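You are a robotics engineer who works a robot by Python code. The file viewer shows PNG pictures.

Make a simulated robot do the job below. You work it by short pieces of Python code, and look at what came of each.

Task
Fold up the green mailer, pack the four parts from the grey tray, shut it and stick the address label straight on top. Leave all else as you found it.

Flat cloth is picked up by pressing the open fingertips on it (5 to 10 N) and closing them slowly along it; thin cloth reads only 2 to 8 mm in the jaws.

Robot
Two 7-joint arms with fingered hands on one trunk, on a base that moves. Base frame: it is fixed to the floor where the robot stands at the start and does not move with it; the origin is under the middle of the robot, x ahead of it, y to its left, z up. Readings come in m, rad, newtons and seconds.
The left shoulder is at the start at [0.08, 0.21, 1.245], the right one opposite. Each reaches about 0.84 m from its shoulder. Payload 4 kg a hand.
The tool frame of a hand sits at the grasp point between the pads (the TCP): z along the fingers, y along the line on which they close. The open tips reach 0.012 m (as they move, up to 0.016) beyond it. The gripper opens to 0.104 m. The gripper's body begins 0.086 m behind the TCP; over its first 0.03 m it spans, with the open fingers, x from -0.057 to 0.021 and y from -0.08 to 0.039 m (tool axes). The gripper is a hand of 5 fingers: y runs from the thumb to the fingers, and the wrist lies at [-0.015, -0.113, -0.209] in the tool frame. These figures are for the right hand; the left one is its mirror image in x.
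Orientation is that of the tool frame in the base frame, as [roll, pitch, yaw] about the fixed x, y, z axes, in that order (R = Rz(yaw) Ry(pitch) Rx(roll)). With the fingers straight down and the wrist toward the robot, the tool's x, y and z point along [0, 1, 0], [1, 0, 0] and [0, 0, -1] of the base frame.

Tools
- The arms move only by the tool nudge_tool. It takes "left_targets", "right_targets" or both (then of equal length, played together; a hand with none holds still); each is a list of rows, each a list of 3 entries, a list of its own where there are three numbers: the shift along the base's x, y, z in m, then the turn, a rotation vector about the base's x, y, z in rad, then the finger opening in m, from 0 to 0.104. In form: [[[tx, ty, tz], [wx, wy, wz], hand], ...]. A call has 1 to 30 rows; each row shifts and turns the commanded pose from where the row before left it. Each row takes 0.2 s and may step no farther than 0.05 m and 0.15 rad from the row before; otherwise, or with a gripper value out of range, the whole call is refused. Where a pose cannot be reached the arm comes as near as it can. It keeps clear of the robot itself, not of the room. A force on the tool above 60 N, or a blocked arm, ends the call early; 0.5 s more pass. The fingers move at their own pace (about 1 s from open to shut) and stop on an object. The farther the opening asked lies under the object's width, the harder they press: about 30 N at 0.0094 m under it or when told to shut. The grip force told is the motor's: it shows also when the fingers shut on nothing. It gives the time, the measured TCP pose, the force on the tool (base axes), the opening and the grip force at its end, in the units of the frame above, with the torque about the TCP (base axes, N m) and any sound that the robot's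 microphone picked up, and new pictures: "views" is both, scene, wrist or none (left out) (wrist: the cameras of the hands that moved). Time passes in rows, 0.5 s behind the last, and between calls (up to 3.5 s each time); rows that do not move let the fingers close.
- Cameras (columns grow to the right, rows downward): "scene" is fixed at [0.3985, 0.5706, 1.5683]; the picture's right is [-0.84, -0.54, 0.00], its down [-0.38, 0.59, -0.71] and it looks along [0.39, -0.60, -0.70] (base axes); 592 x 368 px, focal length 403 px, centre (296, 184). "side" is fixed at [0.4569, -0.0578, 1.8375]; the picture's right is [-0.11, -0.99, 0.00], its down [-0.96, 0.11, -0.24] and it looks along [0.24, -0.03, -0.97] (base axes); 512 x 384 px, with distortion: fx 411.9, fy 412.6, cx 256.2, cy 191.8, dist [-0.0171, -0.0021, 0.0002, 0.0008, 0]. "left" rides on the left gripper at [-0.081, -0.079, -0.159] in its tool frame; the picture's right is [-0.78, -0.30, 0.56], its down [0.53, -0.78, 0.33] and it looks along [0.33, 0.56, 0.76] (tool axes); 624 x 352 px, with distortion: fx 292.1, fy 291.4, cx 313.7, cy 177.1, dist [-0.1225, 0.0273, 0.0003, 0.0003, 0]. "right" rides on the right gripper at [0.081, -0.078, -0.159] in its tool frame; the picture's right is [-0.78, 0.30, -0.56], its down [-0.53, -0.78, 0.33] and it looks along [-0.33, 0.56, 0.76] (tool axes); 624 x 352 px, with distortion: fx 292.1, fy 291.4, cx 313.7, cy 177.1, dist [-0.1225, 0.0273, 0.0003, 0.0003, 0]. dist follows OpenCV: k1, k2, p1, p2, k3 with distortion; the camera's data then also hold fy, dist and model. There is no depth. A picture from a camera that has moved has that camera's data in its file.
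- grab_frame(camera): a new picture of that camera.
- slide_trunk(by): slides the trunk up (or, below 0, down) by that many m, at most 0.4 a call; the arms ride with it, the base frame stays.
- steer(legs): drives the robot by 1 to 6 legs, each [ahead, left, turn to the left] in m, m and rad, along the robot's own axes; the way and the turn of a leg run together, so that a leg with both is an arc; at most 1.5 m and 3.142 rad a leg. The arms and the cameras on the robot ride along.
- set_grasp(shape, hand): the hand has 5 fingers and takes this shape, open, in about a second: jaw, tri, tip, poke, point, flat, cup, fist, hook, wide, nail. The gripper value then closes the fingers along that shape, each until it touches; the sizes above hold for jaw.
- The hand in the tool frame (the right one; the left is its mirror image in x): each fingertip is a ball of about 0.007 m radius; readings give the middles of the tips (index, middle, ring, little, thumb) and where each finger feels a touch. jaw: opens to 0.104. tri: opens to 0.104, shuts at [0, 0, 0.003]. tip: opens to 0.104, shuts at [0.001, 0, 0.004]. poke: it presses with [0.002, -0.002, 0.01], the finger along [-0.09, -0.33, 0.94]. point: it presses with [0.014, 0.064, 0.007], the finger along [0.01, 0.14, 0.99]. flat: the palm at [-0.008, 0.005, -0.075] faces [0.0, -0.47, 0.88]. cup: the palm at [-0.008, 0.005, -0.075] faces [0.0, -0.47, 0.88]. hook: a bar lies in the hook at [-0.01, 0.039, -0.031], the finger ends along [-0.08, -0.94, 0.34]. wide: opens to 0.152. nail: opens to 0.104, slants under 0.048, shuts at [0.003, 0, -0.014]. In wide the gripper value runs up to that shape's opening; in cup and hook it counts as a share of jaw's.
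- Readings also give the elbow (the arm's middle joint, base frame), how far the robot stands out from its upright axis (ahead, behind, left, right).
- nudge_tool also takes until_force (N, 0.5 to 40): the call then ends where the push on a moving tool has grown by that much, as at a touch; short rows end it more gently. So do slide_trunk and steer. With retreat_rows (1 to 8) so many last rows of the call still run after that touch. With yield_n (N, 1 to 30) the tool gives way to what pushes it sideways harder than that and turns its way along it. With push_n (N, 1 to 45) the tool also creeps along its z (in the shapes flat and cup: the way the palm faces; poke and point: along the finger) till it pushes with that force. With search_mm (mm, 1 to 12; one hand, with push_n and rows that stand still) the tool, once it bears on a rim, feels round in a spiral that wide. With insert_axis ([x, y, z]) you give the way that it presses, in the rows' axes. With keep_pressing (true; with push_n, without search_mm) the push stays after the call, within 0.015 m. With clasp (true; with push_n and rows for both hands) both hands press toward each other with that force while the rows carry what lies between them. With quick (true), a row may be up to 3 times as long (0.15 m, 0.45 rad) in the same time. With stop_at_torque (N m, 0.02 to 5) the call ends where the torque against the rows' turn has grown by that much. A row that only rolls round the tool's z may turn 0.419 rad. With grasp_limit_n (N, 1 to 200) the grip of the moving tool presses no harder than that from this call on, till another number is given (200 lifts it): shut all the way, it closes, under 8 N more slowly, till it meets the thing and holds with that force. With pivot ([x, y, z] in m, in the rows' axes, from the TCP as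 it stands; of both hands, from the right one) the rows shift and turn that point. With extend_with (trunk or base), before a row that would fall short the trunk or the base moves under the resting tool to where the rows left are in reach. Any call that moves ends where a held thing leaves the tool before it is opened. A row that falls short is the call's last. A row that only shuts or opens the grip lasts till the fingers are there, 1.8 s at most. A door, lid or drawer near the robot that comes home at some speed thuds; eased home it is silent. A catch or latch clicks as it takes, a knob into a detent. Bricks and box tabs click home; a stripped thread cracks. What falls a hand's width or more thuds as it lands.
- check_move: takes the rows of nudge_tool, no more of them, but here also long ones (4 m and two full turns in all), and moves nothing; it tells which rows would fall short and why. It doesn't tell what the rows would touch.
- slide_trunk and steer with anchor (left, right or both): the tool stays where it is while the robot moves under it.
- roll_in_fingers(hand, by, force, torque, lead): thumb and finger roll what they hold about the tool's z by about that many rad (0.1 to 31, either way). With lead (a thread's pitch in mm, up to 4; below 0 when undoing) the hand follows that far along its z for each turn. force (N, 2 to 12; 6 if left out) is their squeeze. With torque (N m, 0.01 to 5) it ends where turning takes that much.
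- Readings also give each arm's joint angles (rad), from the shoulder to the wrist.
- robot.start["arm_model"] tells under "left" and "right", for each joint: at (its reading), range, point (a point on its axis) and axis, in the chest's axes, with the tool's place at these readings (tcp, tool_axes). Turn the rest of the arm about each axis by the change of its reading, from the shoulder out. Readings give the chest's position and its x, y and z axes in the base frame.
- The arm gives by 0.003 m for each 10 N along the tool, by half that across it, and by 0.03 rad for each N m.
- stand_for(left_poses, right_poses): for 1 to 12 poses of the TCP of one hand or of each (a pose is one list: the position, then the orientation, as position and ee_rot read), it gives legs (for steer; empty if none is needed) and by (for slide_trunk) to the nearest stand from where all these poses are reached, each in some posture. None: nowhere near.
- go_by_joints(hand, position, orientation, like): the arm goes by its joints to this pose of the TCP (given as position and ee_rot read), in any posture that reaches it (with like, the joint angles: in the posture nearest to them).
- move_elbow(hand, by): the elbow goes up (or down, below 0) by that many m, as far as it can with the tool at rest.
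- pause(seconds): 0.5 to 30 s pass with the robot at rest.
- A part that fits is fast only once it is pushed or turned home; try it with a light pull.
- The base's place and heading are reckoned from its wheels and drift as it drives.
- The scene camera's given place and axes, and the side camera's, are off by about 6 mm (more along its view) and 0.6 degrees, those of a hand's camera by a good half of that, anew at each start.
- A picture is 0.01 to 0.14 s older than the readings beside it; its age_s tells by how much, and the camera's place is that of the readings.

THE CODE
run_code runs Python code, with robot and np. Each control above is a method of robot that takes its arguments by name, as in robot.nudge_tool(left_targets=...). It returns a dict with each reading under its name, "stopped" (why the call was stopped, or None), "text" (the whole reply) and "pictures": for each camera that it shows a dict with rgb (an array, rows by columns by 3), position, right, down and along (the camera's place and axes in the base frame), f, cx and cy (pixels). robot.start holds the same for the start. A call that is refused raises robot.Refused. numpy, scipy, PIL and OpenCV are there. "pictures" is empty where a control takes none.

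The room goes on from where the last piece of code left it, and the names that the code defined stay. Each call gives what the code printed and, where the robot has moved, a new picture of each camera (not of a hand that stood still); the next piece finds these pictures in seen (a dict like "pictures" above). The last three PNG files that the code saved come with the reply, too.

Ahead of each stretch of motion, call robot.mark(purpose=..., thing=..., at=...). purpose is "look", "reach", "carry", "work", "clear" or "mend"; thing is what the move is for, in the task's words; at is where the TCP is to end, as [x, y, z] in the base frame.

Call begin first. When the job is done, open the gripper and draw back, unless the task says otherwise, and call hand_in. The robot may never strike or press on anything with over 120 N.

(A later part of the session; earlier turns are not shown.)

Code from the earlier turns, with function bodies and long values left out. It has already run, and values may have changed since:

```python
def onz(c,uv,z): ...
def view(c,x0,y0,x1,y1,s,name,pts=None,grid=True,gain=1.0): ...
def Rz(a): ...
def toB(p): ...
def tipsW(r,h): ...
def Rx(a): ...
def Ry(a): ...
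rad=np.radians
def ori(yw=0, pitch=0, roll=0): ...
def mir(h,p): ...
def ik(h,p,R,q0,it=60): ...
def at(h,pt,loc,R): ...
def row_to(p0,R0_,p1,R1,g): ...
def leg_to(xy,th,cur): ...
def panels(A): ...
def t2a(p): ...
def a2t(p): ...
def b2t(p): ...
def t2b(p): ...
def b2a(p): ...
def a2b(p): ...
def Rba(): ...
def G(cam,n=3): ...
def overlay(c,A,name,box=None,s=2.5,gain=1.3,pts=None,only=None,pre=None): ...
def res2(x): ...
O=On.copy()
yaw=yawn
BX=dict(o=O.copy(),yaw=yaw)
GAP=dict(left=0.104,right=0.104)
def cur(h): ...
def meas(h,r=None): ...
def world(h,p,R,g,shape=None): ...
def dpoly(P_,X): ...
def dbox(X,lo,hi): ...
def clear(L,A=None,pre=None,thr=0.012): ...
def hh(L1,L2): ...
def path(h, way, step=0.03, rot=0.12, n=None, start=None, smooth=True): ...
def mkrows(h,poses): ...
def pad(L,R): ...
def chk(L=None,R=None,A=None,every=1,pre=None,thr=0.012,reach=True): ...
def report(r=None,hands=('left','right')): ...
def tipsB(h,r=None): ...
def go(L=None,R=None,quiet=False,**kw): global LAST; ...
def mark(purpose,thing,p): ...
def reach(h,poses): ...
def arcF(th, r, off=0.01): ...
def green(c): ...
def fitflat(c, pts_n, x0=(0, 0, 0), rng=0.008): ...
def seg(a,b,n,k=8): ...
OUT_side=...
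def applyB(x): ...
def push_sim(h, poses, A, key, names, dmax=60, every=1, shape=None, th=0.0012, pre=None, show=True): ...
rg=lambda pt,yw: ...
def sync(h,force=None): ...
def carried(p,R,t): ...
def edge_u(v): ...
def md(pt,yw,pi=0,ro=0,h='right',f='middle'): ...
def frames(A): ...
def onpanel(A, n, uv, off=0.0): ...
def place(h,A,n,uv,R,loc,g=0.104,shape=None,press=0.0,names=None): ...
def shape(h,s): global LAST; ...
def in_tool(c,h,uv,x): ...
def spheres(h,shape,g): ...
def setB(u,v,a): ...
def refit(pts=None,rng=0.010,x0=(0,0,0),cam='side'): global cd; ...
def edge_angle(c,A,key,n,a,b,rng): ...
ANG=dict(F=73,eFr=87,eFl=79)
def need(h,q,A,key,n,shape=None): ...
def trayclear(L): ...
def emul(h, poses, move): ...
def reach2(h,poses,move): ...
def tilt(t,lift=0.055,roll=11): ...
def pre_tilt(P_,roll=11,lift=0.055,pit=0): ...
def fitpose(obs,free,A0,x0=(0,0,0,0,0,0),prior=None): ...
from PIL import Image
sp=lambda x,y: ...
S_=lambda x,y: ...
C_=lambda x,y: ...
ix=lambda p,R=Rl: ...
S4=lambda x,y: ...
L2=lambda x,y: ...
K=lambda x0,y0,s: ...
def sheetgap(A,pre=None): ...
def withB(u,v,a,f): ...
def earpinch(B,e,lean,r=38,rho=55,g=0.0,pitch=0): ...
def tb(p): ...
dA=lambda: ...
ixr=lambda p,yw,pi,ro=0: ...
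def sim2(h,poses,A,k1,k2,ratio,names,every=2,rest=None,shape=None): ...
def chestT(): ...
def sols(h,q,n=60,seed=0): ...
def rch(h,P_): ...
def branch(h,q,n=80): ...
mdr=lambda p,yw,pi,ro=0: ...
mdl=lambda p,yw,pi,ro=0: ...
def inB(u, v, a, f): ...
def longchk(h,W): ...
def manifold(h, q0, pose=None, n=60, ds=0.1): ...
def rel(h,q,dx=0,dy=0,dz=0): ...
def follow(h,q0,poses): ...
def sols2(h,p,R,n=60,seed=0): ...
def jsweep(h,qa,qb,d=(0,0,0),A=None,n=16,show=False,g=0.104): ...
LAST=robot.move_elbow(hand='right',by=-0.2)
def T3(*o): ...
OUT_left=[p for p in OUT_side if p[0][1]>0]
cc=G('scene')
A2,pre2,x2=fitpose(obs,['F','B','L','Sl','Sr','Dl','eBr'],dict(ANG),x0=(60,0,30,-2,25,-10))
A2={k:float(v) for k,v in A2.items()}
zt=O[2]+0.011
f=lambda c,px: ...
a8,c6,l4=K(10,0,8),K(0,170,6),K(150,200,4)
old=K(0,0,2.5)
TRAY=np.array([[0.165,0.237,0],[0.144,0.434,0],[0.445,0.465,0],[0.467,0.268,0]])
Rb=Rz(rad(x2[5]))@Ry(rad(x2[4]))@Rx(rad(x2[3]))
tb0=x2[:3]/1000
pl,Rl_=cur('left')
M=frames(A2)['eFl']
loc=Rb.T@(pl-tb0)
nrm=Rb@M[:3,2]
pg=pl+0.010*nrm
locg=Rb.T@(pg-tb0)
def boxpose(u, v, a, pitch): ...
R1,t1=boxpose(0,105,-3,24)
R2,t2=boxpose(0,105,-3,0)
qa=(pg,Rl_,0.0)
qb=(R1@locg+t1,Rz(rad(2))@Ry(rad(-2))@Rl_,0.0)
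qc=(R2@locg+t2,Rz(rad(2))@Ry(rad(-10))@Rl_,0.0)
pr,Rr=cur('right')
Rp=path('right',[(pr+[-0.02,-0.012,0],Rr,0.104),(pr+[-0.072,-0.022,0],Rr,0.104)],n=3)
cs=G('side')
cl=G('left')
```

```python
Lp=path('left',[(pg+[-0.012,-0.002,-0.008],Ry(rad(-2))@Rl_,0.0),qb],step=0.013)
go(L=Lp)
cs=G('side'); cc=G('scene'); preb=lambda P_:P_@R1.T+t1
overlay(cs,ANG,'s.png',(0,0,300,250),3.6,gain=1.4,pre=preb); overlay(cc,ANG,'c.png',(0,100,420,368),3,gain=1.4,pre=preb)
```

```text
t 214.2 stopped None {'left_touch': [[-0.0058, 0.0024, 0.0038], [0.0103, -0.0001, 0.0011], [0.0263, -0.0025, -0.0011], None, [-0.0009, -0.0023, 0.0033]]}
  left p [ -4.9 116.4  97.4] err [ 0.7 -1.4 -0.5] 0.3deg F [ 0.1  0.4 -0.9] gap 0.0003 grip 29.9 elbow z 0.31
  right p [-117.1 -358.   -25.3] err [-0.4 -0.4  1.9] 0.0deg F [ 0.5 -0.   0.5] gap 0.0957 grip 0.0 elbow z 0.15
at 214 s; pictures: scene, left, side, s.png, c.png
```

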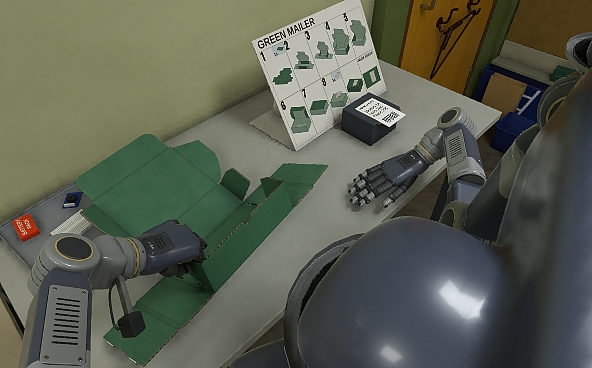

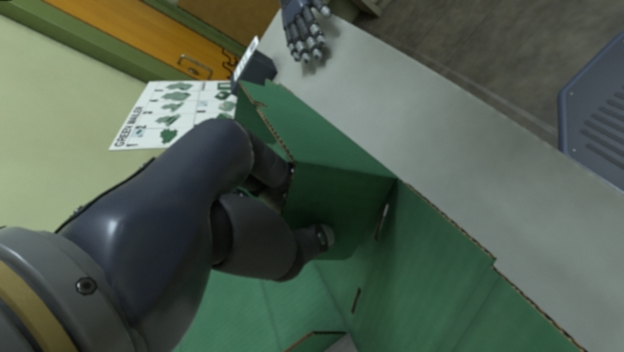

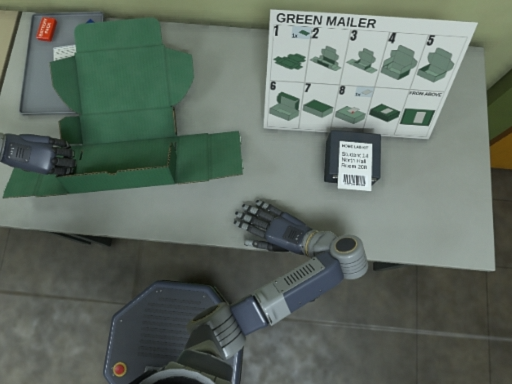

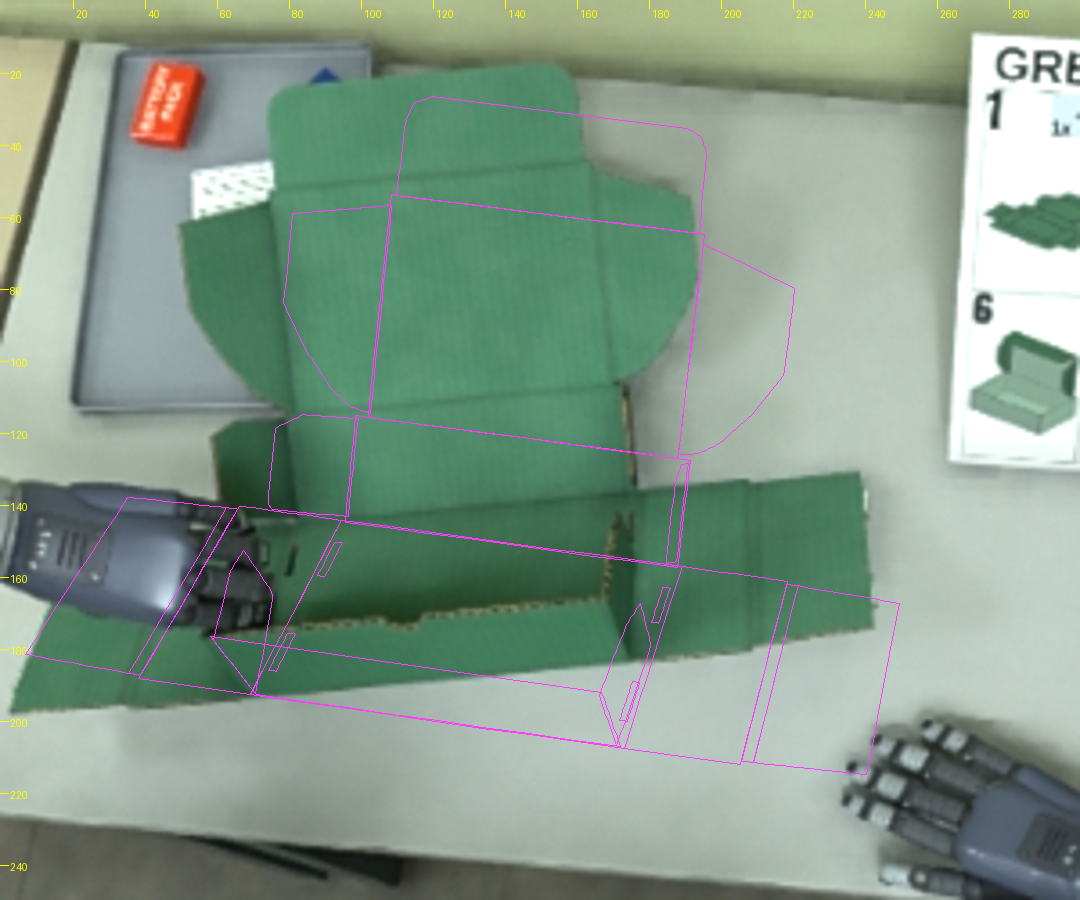

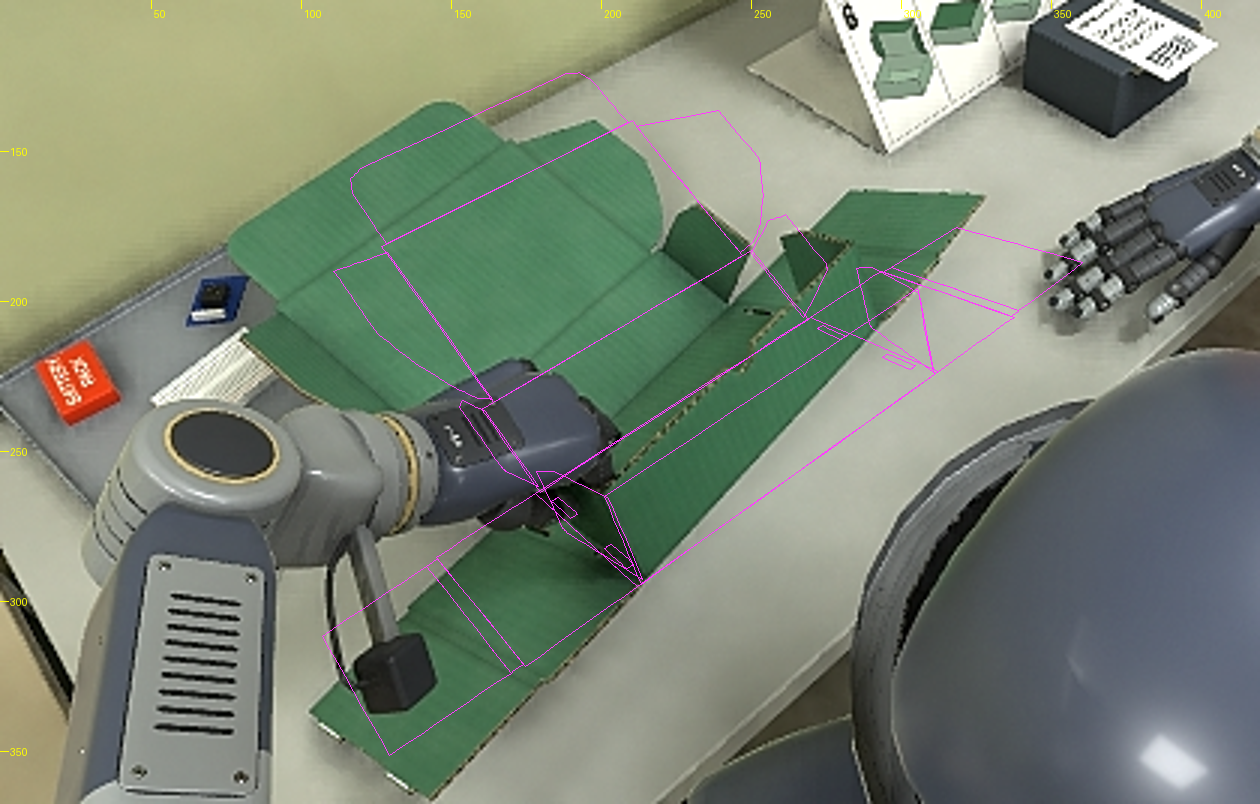

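```python
a,b=K(0,0,3.6),K(0,100,3)
obs=[(cs,'L',(308,111),a(272,193)),(cs,'L',(308,-111),a(586,160)),(cs,'L',(154,-111),a(615,383)),(cs,'Dl',(279,178),a(180,226)),(cs,'Dr',(279,-178),a(689,198)),(cs,'Ir',(73,-278),a(860,472)),(cs,'Ir',(-73,-278),a(874,628)),
(cs,'F',(-154,-120),a(607,599)),(cs,'base',(-79,-123),a(633,660)),(cs,'base',(-79,123),a(257,695)),(cs,'base',(79,-123),a(637,490)),(cs,'Il',(-73,278),a(11,711)),
(cc,'L',(308,111),b(277,300)),(cc,'L',(308,-111),b(508,142)),(cc,'Dl',(279,178),b(241,338)),(cc,'Dr',(279,-178),b(595,121)),(cc,'Ir',(73,-278),b(850,190)),(cc,'Ir',(-73,-278),b(986,196)),(cc,'base',(-79,123),b(642,580)),(cc,'F',(-154,-120),b(850,242)),(cc,'Il',(-73,278),b(430,798)),(cc,'Il',(73,278),b(310,712))]
A2,pre2,x2=fitpose(obs,['F','B','L','Sl','Sr','Dl'],dict(ANG),x0=(20,10,30,0,25,10))
A2={k:float(v) for k,v in A2.items()}
for n,uv in[('base',(79,123)),('base',(79,-123)),('base',(-79,123)),('base',(-79,-123)),('Ir',(73,-278)),('Ir',(-73,-278)),('L',(154,111)),('Dl',(190,159))]:
    P_=pre2(onpanel(A2,n,np.array(uv)/1000)); print(n,uv,'table',np.round(toB(b2t(P_))*1000))
pa,pb=[toB(b2t(pre2(onpanel(A2,'base',np.array(uv)/1000)))) for uv in((79,123),(79,-123))]
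ang=np.degrees(np.arctan2(-(pa-pb)[0],(pa-pb)[1])); ctr=(pa+pb)/2-Rz(rad(ang))@[0.079,0,0]; print(np.round(ctr*1000),ang)
overlay(cs,A2,'s.png',(0,0,300,250),3.6,gain=1.4,pre=pre2)
```

```text
pose [31.8  4.2 37.3  0.3 24.9  9.6] {'F': np.float64(80.3), 'B': np.float64(39.8), 'L': np.float64(5.4), 'Sl': np.float64(-0.1), 'Sr': np.float64(1.3), 'Dl': np.float64(47.7)} rms 0.59
base (79, 123) table [ 79. 255.   1.]
base (79, -123) table [126.  14.   0.]
base (-79, 123) table [-61. 228.  68.]
base (-79, -123) table [-15. -14.  67.]
Ir (73, -278) table [ 151. -139.    5.]
Ir (-73, -278) table [  21. -165.   67.]
L (154, 111) table [154. 257.  21.]
Dl (190, 159) table [168. 293.  67.]
[ 25. 120.   1.] 10.826203575613453
at 214 s; pictures: s.png
```

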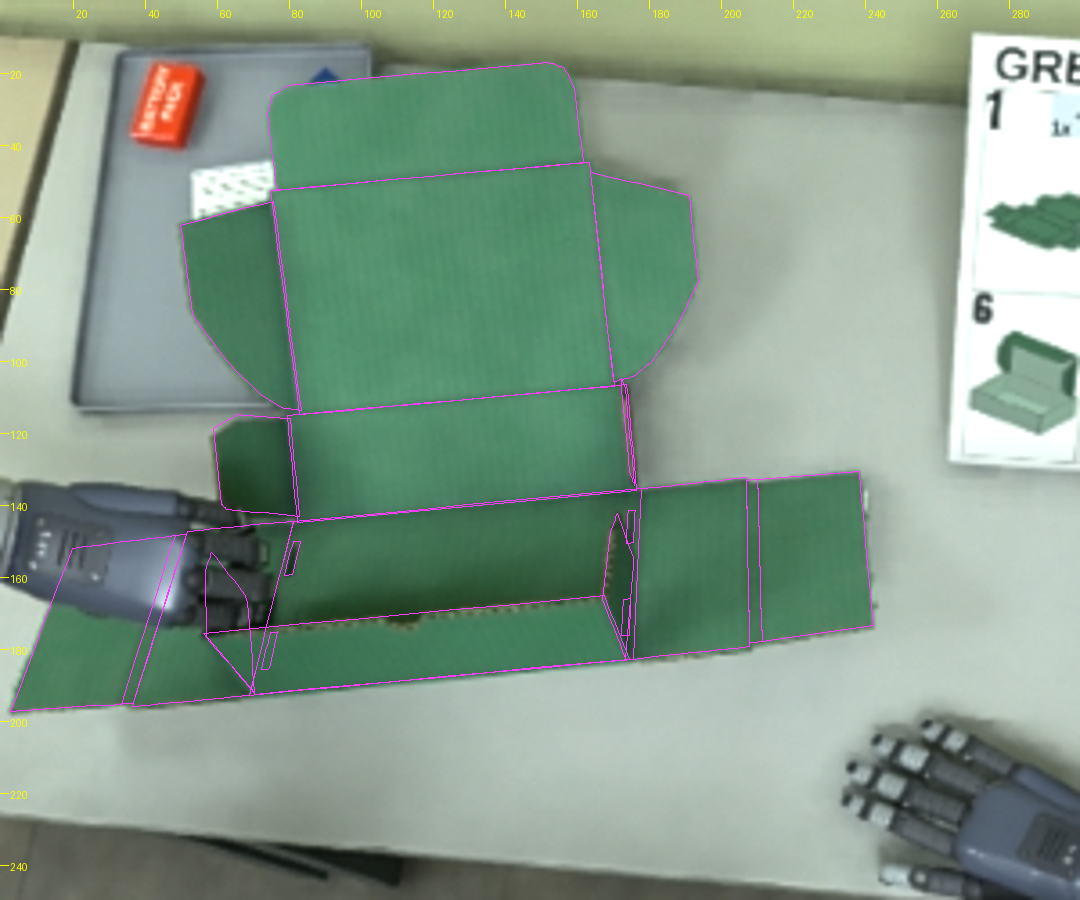

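```python
Rb=Rz(rad(x2[5]))@Ry(rad(x2[4]))@Rx(rad(x2[3])); locg=Rb.T@(cur('left')[0]-x2[:3]/1000); print(np.round(locg*1000))
setB(ctr[0]*1000,ctr[1]*1000,ang); ANG.update(B=42)
hq=np.array([0.079,0,-0.0015]); pre25=lambda P_:(P_-hq)@Ry(rad(25)).T+hq
und=path('right',[mdr((-62,-275,16),56,13),mdr((-22,-243,15),60,13)],step=0.03)
print([clear(world('right',*x),ANG,pre25,0.02) for x in und],rch('right',und))
pl,Rl_=cur('left'); arc=[((locg-hq)@Ry(rad(t)).T+hq,Ry(rad(-(25-t)*0.3))@Rl_,0.0) for t in(20,15,10,5,1)]
print(np.round(pl*1000),[np.round(x[0]*1000) for x in arc],rch('left',arc))
mark('reach','green mailer: under the right side panel',und[-1][0])
go(R=und,quiet=True)
mark('carry','green mailer',arc[-1][0])
go(L=arc); print(np.round(tipsB('left')*1000)); print(np.round(tipsB('right')*1000))
cs=G('side'); cc=G('scene'); Ax=dict(ANG,Sr=13)
overlay(cs,Ax,'s.png',(0,0,300,250),3.6,gain=1.4); overlay(cc,Ax,'c.png',(0,80,420,368),3,gain=1.4)
```

```text
[-42. 119.  47.]
[{'table': 'middle 10'}, {'table': 'middle 11'}, {'table': 'middle 11'}, {'table': 'middle 10', 'printer': 'wrist 19', 'Ir': 'ring 19'}, {'table': 'middle 10', 'printer': 'wrist 18', 'Ir': 'ring 7'}] every row is in reach
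[-10. 118.  98.] [array([-18., 119.,  85.]), array([-25., 119.,  76.]), array([-32., 119.,  67.]), array([-37., 119.,  57.]), array([-41., 119.,  49.])] every row is in reach
t 217.4 stopped None {'left_touch': [[-0.0081, 0.0036, 0.0038], [0.0094, -0.0014, 0.0025], [0.0255, -0.0039, -0.0019], None, [0.001, -0.0016, 0.0023]], 'right_touch': [[0.0119, 0.0637, -0.0655], None, None, None, None]}
  left p [-40.1 116.6  47.5] err [ 0.9 -1.9 -1.3] 0.4deg F [ 1.  -0.3  2.5] gap 0.0003 grip 29.7 elbow z 0.28
  right p [ -80.8 -323.7  -29.6] err [-0.2 -0.8 -2.4] 0.2deg F [-0.3 -0.3 -0.1] gap 0.0957 grip 0.1 elbow z 0.17
[[-47. 111.  41.]
 [-31. 109.  49.]
 [-16. 110.  58.]
 [ -7. 106.  73.]
 [-38. 122.  44.]]
[[ -47. -242.   14.]
 [ -23. -244.    9.]
 [  -8. -263.   15.]
 [  -1. -295.   22.]
 [ -94. -265.   29.]]
at 217 s; pictures: scene, right, left, side, s.png, c.png
```

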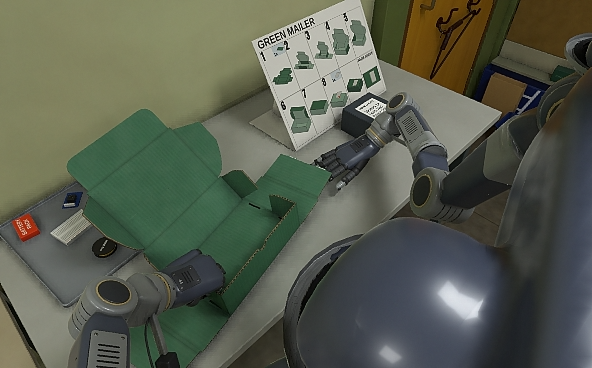

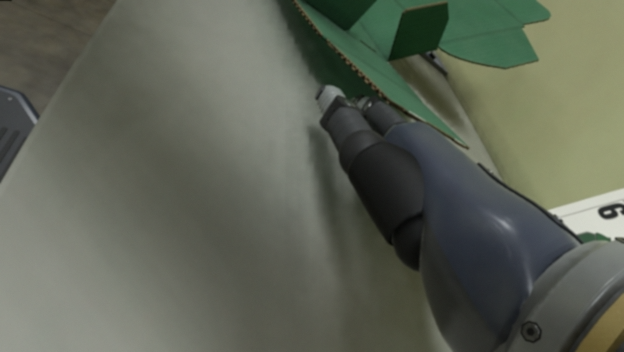

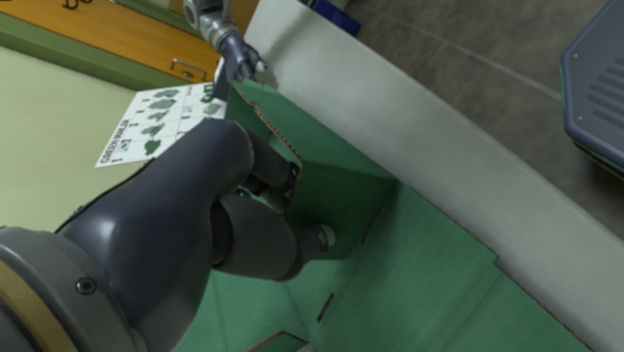

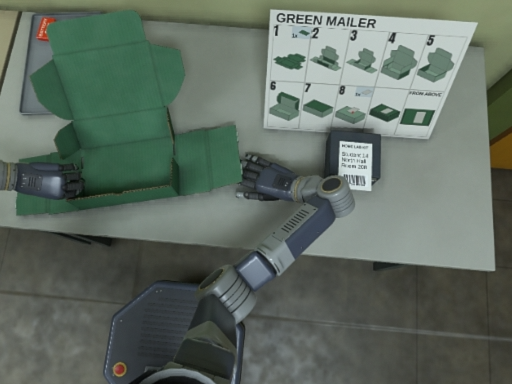

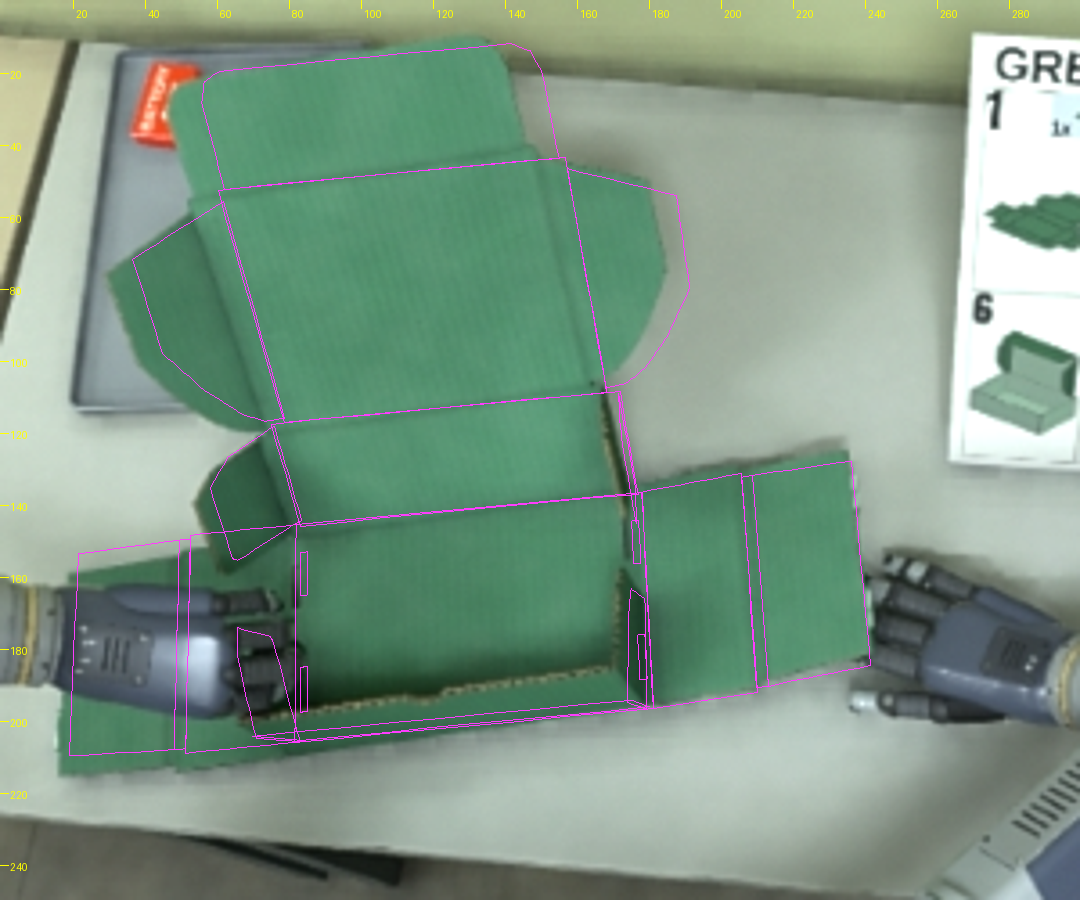

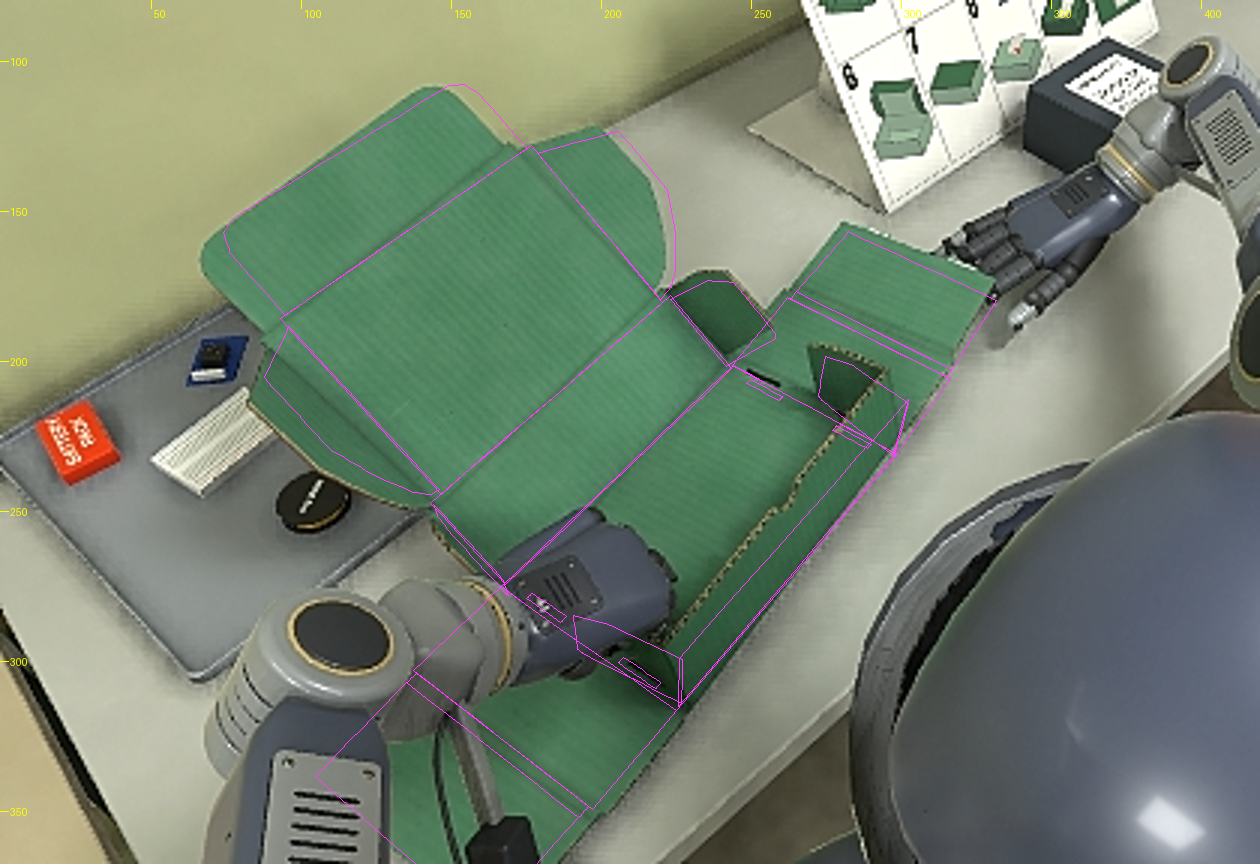

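```python
import inspect
for c in ['scene','side','left','right']:
    G(c)
print(LAST['text'] if isinstance(LAST,dict) and 'text' in LAST else LAST)
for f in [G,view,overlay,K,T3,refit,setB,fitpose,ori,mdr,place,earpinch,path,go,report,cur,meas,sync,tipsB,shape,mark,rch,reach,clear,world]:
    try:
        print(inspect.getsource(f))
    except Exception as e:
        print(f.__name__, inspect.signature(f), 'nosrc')
```

```text
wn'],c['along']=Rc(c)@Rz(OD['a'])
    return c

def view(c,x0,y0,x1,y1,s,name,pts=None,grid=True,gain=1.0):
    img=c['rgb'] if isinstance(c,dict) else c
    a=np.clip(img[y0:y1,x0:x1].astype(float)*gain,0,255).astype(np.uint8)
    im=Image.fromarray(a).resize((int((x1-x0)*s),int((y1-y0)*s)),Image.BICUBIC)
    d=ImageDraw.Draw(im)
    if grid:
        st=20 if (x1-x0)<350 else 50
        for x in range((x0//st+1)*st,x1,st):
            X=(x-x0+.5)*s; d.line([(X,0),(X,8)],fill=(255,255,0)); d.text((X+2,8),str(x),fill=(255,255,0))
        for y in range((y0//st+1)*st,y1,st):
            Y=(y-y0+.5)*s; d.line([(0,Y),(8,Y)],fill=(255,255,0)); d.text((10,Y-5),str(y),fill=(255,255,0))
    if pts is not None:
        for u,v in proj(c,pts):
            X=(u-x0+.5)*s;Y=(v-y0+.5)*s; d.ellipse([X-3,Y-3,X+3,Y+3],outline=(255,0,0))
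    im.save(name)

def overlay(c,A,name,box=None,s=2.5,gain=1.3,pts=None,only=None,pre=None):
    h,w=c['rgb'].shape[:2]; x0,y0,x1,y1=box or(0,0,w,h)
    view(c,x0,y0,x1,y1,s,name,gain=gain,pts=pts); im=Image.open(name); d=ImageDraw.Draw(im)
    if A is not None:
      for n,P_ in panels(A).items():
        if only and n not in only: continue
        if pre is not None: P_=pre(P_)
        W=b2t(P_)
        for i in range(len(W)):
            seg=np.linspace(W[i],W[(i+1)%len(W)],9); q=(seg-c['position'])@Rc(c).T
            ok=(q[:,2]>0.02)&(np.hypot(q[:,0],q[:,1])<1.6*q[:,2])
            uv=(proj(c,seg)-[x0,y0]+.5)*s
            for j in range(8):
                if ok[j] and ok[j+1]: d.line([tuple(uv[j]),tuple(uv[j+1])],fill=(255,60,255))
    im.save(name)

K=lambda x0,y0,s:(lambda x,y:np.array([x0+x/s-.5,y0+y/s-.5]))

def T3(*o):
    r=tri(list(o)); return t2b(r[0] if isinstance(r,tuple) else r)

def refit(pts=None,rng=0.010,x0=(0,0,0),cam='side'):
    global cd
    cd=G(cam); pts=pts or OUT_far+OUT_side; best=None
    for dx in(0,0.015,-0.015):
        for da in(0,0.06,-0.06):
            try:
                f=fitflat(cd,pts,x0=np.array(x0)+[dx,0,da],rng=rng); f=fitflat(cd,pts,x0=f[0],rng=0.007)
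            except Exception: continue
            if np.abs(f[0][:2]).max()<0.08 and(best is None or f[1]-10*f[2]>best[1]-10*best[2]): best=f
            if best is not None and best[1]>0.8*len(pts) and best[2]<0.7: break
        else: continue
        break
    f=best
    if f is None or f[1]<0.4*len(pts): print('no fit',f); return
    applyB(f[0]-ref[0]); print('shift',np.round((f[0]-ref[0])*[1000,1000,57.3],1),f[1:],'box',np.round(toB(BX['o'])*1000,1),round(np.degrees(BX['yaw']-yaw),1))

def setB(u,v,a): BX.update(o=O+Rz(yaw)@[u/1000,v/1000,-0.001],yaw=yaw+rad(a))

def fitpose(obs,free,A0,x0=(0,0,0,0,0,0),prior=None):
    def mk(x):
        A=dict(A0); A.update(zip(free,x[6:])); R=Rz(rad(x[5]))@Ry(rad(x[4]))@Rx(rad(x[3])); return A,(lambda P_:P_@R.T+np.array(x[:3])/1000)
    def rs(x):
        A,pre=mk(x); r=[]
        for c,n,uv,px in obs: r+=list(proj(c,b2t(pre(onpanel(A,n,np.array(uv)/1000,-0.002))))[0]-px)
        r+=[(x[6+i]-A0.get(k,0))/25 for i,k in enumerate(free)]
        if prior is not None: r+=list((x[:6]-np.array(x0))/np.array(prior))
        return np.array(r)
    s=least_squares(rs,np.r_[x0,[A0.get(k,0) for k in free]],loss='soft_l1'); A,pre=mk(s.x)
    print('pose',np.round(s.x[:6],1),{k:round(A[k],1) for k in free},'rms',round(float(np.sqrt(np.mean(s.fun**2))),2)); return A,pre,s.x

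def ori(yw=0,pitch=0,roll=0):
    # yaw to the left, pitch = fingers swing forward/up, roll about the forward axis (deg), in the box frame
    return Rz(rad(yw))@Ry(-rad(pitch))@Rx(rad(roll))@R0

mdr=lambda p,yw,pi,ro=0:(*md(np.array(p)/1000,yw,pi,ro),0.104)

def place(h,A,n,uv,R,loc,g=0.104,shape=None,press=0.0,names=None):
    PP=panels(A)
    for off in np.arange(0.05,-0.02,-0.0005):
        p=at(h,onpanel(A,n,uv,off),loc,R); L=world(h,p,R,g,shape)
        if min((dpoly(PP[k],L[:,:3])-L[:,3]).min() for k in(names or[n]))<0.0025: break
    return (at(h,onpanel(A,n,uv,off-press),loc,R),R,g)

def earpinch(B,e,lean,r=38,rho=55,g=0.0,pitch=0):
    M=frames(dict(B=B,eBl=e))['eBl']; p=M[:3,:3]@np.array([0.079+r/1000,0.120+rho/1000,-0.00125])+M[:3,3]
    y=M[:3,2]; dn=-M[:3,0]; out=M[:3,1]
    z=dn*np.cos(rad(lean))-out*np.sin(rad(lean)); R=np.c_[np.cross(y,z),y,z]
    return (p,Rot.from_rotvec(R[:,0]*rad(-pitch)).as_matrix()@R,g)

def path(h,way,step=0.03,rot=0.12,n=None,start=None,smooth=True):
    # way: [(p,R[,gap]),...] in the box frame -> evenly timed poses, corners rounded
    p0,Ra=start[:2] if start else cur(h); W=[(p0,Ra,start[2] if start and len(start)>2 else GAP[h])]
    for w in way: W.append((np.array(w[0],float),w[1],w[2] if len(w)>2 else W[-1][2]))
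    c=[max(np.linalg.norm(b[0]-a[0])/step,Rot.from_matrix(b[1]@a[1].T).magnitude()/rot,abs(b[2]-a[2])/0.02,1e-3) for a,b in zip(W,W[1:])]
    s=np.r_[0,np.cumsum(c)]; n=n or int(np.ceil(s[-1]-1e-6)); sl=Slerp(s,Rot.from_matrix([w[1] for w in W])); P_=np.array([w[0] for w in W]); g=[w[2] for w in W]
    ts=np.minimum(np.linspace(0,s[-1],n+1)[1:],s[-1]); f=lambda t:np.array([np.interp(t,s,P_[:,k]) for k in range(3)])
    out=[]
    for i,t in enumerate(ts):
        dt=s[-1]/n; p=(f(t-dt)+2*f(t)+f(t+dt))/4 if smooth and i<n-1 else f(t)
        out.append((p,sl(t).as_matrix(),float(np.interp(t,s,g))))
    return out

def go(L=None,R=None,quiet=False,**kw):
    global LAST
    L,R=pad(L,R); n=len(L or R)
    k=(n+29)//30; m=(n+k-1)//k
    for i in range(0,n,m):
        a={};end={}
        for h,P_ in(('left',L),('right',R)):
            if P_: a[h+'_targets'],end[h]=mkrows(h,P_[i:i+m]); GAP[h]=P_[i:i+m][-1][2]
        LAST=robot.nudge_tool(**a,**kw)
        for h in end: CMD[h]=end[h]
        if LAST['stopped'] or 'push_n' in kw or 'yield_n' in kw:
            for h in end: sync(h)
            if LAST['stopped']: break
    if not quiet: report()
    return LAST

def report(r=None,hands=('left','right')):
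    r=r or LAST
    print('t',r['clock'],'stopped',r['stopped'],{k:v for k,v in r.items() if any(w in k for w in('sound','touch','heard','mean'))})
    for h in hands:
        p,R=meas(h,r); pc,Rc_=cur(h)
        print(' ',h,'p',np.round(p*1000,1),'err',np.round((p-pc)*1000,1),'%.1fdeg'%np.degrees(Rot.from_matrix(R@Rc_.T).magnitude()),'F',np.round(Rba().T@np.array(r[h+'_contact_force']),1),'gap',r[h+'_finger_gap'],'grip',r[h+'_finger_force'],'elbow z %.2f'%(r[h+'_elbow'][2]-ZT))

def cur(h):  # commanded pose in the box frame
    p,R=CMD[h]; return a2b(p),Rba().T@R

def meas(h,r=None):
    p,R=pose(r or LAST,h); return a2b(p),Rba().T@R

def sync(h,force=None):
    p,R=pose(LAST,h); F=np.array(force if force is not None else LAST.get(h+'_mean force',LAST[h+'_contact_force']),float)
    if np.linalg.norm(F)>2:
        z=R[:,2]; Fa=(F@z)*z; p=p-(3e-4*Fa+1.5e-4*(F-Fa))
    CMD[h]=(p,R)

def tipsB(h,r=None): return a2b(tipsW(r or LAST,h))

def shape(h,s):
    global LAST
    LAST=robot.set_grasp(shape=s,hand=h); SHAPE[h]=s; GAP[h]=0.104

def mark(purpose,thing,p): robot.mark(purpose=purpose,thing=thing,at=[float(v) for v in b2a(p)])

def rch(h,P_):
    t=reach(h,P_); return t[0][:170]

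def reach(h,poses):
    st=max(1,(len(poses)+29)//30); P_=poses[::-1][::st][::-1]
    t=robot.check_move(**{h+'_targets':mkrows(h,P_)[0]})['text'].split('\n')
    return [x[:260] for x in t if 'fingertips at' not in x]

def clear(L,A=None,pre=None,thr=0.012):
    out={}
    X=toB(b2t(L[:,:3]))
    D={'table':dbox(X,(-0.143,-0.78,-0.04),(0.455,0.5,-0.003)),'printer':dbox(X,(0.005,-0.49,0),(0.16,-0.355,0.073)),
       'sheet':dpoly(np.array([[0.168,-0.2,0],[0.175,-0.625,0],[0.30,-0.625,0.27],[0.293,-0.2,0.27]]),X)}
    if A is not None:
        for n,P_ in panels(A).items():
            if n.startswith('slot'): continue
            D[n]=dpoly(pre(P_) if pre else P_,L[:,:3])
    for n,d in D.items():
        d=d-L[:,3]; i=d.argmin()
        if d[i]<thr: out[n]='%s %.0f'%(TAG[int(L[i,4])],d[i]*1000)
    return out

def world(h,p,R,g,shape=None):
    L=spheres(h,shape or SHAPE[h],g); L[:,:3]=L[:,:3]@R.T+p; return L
at 217 s; pictures: none, as the robot has not moved
```

```python
cs=G('scene'); cd=G('side'); cl=G('left'); cr=G('right')
A=dict(ANG); A['F']=90
overlay(cs,A,'a.png',s=2.2,gain=1.2); overlay(cd,A,'b.png',s=2.4,gain=1.2)
im=Image.new('RGB',(1248,704)); 
im.paste(Image.fromarray(cl['rgb']).resize((1248,704),Image.BICUBIC),(0,0)); im.save('c.png')
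report()
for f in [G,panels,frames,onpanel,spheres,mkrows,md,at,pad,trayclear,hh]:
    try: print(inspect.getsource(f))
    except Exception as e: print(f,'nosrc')
print(OUT_side,OUT_left)
```

```text
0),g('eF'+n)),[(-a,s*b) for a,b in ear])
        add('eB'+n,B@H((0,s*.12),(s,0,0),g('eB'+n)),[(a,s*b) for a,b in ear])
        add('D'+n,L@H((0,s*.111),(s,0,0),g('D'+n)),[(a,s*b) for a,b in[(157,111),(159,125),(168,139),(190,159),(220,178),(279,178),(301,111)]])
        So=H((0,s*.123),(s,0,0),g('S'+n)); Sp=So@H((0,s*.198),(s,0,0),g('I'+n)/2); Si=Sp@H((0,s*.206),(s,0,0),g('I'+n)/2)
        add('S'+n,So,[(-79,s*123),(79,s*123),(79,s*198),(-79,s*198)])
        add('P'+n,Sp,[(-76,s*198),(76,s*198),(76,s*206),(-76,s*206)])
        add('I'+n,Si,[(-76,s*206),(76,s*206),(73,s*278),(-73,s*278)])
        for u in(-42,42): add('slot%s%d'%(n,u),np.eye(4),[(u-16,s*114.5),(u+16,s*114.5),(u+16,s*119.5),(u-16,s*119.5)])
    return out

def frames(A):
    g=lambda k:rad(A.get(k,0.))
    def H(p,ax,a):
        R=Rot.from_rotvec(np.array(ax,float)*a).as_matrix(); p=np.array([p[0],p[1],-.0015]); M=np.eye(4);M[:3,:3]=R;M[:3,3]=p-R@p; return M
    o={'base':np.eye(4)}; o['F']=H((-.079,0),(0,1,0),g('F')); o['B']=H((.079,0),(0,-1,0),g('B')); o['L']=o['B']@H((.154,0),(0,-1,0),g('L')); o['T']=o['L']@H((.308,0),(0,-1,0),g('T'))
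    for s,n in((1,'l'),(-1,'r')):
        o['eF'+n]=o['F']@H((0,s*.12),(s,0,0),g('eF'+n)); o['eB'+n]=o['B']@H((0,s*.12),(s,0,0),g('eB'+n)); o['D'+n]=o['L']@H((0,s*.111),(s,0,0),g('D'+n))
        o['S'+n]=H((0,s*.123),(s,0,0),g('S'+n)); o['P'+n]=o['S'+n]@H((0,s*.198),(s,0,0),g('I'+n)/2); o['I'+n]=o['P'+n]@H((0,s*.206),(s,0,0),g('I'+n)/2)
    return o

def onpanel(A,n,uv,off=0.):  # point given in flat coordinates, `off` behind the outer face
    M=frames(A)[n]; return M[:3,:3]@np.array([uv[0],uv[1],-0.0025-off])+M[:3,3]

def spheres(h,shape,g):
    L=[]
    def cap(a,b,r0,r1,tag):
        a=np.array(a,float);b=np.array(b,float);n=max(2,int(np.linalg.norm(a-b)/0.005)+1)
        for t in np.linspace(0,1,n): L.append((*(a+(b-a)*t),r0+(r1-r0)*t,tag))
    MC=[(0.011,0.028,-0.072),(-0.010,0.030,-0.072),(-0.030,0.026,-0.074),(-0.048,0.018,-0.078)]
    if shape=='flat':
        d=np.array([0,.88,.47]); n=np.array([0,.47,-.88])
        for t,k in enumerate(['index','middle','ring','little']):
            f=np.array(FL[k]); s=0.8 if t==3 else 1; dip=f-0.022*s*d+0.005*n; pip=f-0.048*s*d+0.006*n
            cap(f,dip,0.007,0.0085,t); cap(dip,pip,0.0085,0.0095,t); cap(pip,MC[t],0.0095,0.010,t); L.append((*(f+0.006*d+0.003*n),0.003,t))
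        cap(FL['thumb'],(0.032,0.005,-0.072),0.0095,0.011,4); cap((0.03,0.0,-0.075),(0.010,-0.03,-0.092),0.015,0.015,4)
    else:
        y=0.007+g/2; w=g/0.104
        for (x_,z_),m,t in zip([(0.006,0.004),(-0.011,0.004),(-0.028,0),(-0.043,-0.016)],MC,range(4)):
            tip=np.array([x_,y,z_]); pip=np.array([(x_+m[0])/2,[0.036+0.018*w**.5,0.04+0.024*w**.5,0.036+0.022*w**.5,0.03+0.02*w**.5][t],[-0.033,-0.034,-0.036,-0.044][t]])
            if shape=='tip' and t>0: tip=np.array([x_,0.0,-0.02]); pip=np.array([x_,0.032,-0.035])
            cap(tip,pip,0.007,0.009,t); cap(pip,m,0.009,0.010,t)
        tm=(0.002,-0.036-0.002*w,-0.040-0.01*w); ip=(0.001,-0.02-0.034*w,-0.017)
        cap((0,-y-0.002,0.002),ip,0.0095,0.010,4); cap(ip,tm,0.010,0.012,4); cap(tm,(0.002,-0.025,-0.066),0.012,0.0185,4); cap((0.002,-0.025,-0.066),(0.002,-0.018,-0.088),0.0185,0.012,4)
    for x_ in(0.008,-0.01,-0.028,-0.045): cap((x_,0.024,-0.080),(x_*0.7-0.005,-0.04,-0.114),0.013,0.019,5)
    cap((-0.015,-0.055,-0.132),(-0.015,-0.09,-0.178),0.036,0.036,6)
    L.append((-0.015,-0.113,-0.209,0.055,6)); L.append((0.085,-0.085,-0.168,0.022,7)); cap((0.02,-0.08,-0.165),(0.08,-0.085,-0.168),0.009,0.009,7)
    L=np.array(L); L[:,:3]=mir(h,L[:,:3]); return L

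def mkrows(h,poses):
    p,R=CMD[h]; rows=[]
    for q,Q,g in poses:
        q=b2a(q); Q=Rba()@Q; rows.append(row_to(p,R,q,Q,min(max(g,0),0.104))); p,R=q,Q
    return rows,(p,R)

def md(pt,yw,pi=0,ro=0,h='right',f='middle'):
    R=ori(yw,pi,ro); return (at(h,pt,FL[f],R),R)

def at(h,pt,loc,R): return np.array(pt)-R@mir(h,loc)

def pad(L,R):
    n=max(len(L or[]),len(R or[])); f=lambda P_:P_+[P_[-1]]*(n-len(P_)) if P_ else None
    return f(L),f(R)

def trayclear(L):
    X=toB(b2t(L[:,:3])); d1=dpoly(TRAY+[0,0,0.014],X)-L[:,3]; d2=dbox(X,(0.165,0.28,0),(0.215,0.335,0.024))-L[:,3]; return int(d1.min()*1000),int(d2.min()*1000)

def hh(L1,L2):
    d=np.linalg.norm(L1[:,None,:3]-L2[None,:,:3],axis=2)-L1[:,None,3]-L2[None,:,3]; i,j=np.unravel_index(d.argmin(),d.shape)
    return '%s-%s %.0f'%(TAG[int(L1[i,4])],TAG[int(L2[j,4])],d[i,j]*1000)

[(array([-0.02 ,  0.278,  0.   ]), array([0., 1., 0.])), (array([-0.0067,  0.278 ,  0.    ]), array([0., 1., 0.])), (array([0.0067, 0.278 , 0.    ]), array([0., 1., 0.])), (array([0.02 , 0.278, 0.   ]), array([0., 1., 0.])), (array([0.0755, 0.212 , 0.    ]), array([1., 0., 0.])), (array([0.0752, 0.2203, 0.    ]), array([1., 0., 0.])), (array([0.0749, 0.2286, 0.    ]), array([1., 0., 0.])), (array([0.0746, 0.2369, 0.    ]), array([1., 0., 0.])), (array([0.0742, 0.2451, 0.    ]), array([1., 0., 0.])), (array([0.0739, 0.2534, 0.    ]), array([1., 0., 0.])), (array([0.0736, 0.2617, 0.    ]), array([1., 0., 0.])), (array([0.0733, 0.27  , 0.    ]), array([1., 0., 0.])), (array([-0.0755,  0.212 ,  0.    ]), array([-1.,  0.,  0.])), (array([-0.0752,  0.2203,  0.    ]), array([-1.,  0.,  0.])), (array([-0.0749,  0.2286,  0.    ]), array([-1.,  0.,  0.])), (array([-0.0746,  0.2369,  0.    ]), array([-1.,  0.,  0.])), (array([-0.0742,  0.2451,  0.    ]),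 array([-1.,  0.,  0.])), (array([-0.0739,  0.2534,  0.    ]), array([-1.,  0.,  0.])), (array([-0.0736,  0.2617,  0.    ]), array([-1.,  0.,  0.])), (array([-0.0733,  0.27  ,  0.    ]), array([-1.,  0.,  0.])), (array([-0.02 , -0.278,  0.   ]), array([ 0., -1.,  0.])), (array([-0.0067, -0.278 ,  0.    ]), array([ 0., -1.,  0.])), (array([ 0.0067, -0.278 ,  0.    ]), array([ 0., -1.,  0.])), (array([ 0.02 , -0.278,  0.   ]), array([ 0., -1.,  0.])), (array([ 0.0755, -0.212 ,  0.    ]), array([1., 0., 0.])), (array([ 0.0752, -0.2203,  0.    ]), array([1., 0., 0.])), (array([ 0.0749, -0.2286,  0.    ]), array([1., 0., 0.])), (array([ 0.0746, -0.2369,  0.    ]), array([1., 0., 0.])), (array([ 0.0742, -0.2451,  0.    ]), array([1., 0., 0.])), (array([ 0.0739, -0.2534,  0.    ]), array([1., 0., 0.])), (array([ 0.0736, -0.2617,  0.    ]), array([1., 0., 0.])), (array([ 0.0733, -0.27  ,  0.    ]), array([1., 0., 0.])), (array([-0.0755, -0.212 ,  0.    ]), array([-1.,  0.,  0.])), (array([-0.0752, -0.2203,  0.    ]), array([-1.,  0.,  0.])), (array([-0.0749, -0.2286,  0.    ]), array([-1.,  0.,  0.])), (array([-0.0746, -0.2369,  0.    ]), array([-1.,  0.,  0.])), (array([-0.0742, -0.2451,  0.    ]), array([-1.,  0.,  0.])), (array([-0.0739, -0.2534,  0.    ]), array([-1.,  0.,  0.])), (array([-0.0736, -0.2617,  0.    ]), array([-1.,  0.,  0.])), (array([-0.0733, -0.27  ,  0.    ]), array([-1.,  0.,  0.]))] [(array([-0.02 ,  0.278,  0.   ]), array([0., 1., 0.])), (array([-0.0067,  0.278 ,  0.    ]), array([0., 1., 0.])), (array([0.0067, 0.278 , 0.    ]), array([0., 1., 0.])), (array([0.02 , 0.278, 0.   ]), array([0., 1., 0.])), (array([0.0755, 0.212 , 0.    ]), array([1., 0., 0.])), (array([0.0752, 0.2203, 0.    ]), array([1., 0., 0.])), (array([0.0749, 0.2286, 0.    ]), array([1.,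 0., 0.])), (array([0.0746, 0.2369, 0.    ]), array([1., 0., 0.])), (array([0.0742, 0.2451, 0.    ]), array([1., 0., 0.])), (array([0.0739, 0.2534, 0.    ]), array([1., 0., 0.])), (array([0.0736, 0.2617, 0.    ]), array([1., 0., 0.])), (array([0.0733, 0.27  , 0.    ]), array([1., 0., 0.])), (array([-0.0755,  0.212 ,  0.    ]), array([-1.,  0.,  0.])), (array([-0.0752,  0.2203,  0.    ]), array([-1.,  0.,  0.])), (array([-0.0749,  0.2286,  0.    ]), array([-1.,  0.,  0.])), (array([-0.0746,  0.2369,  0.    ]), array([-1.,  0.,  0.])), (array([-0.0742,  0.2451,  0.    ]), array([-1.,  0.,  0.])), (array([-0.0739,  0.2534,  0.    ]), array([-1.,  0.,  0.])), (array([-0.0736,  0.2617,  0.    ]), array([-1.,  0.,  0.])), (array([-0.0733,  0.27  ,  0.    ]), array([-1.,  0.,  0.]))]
at 217 s; pictures: a.png, b.png, c.png
```

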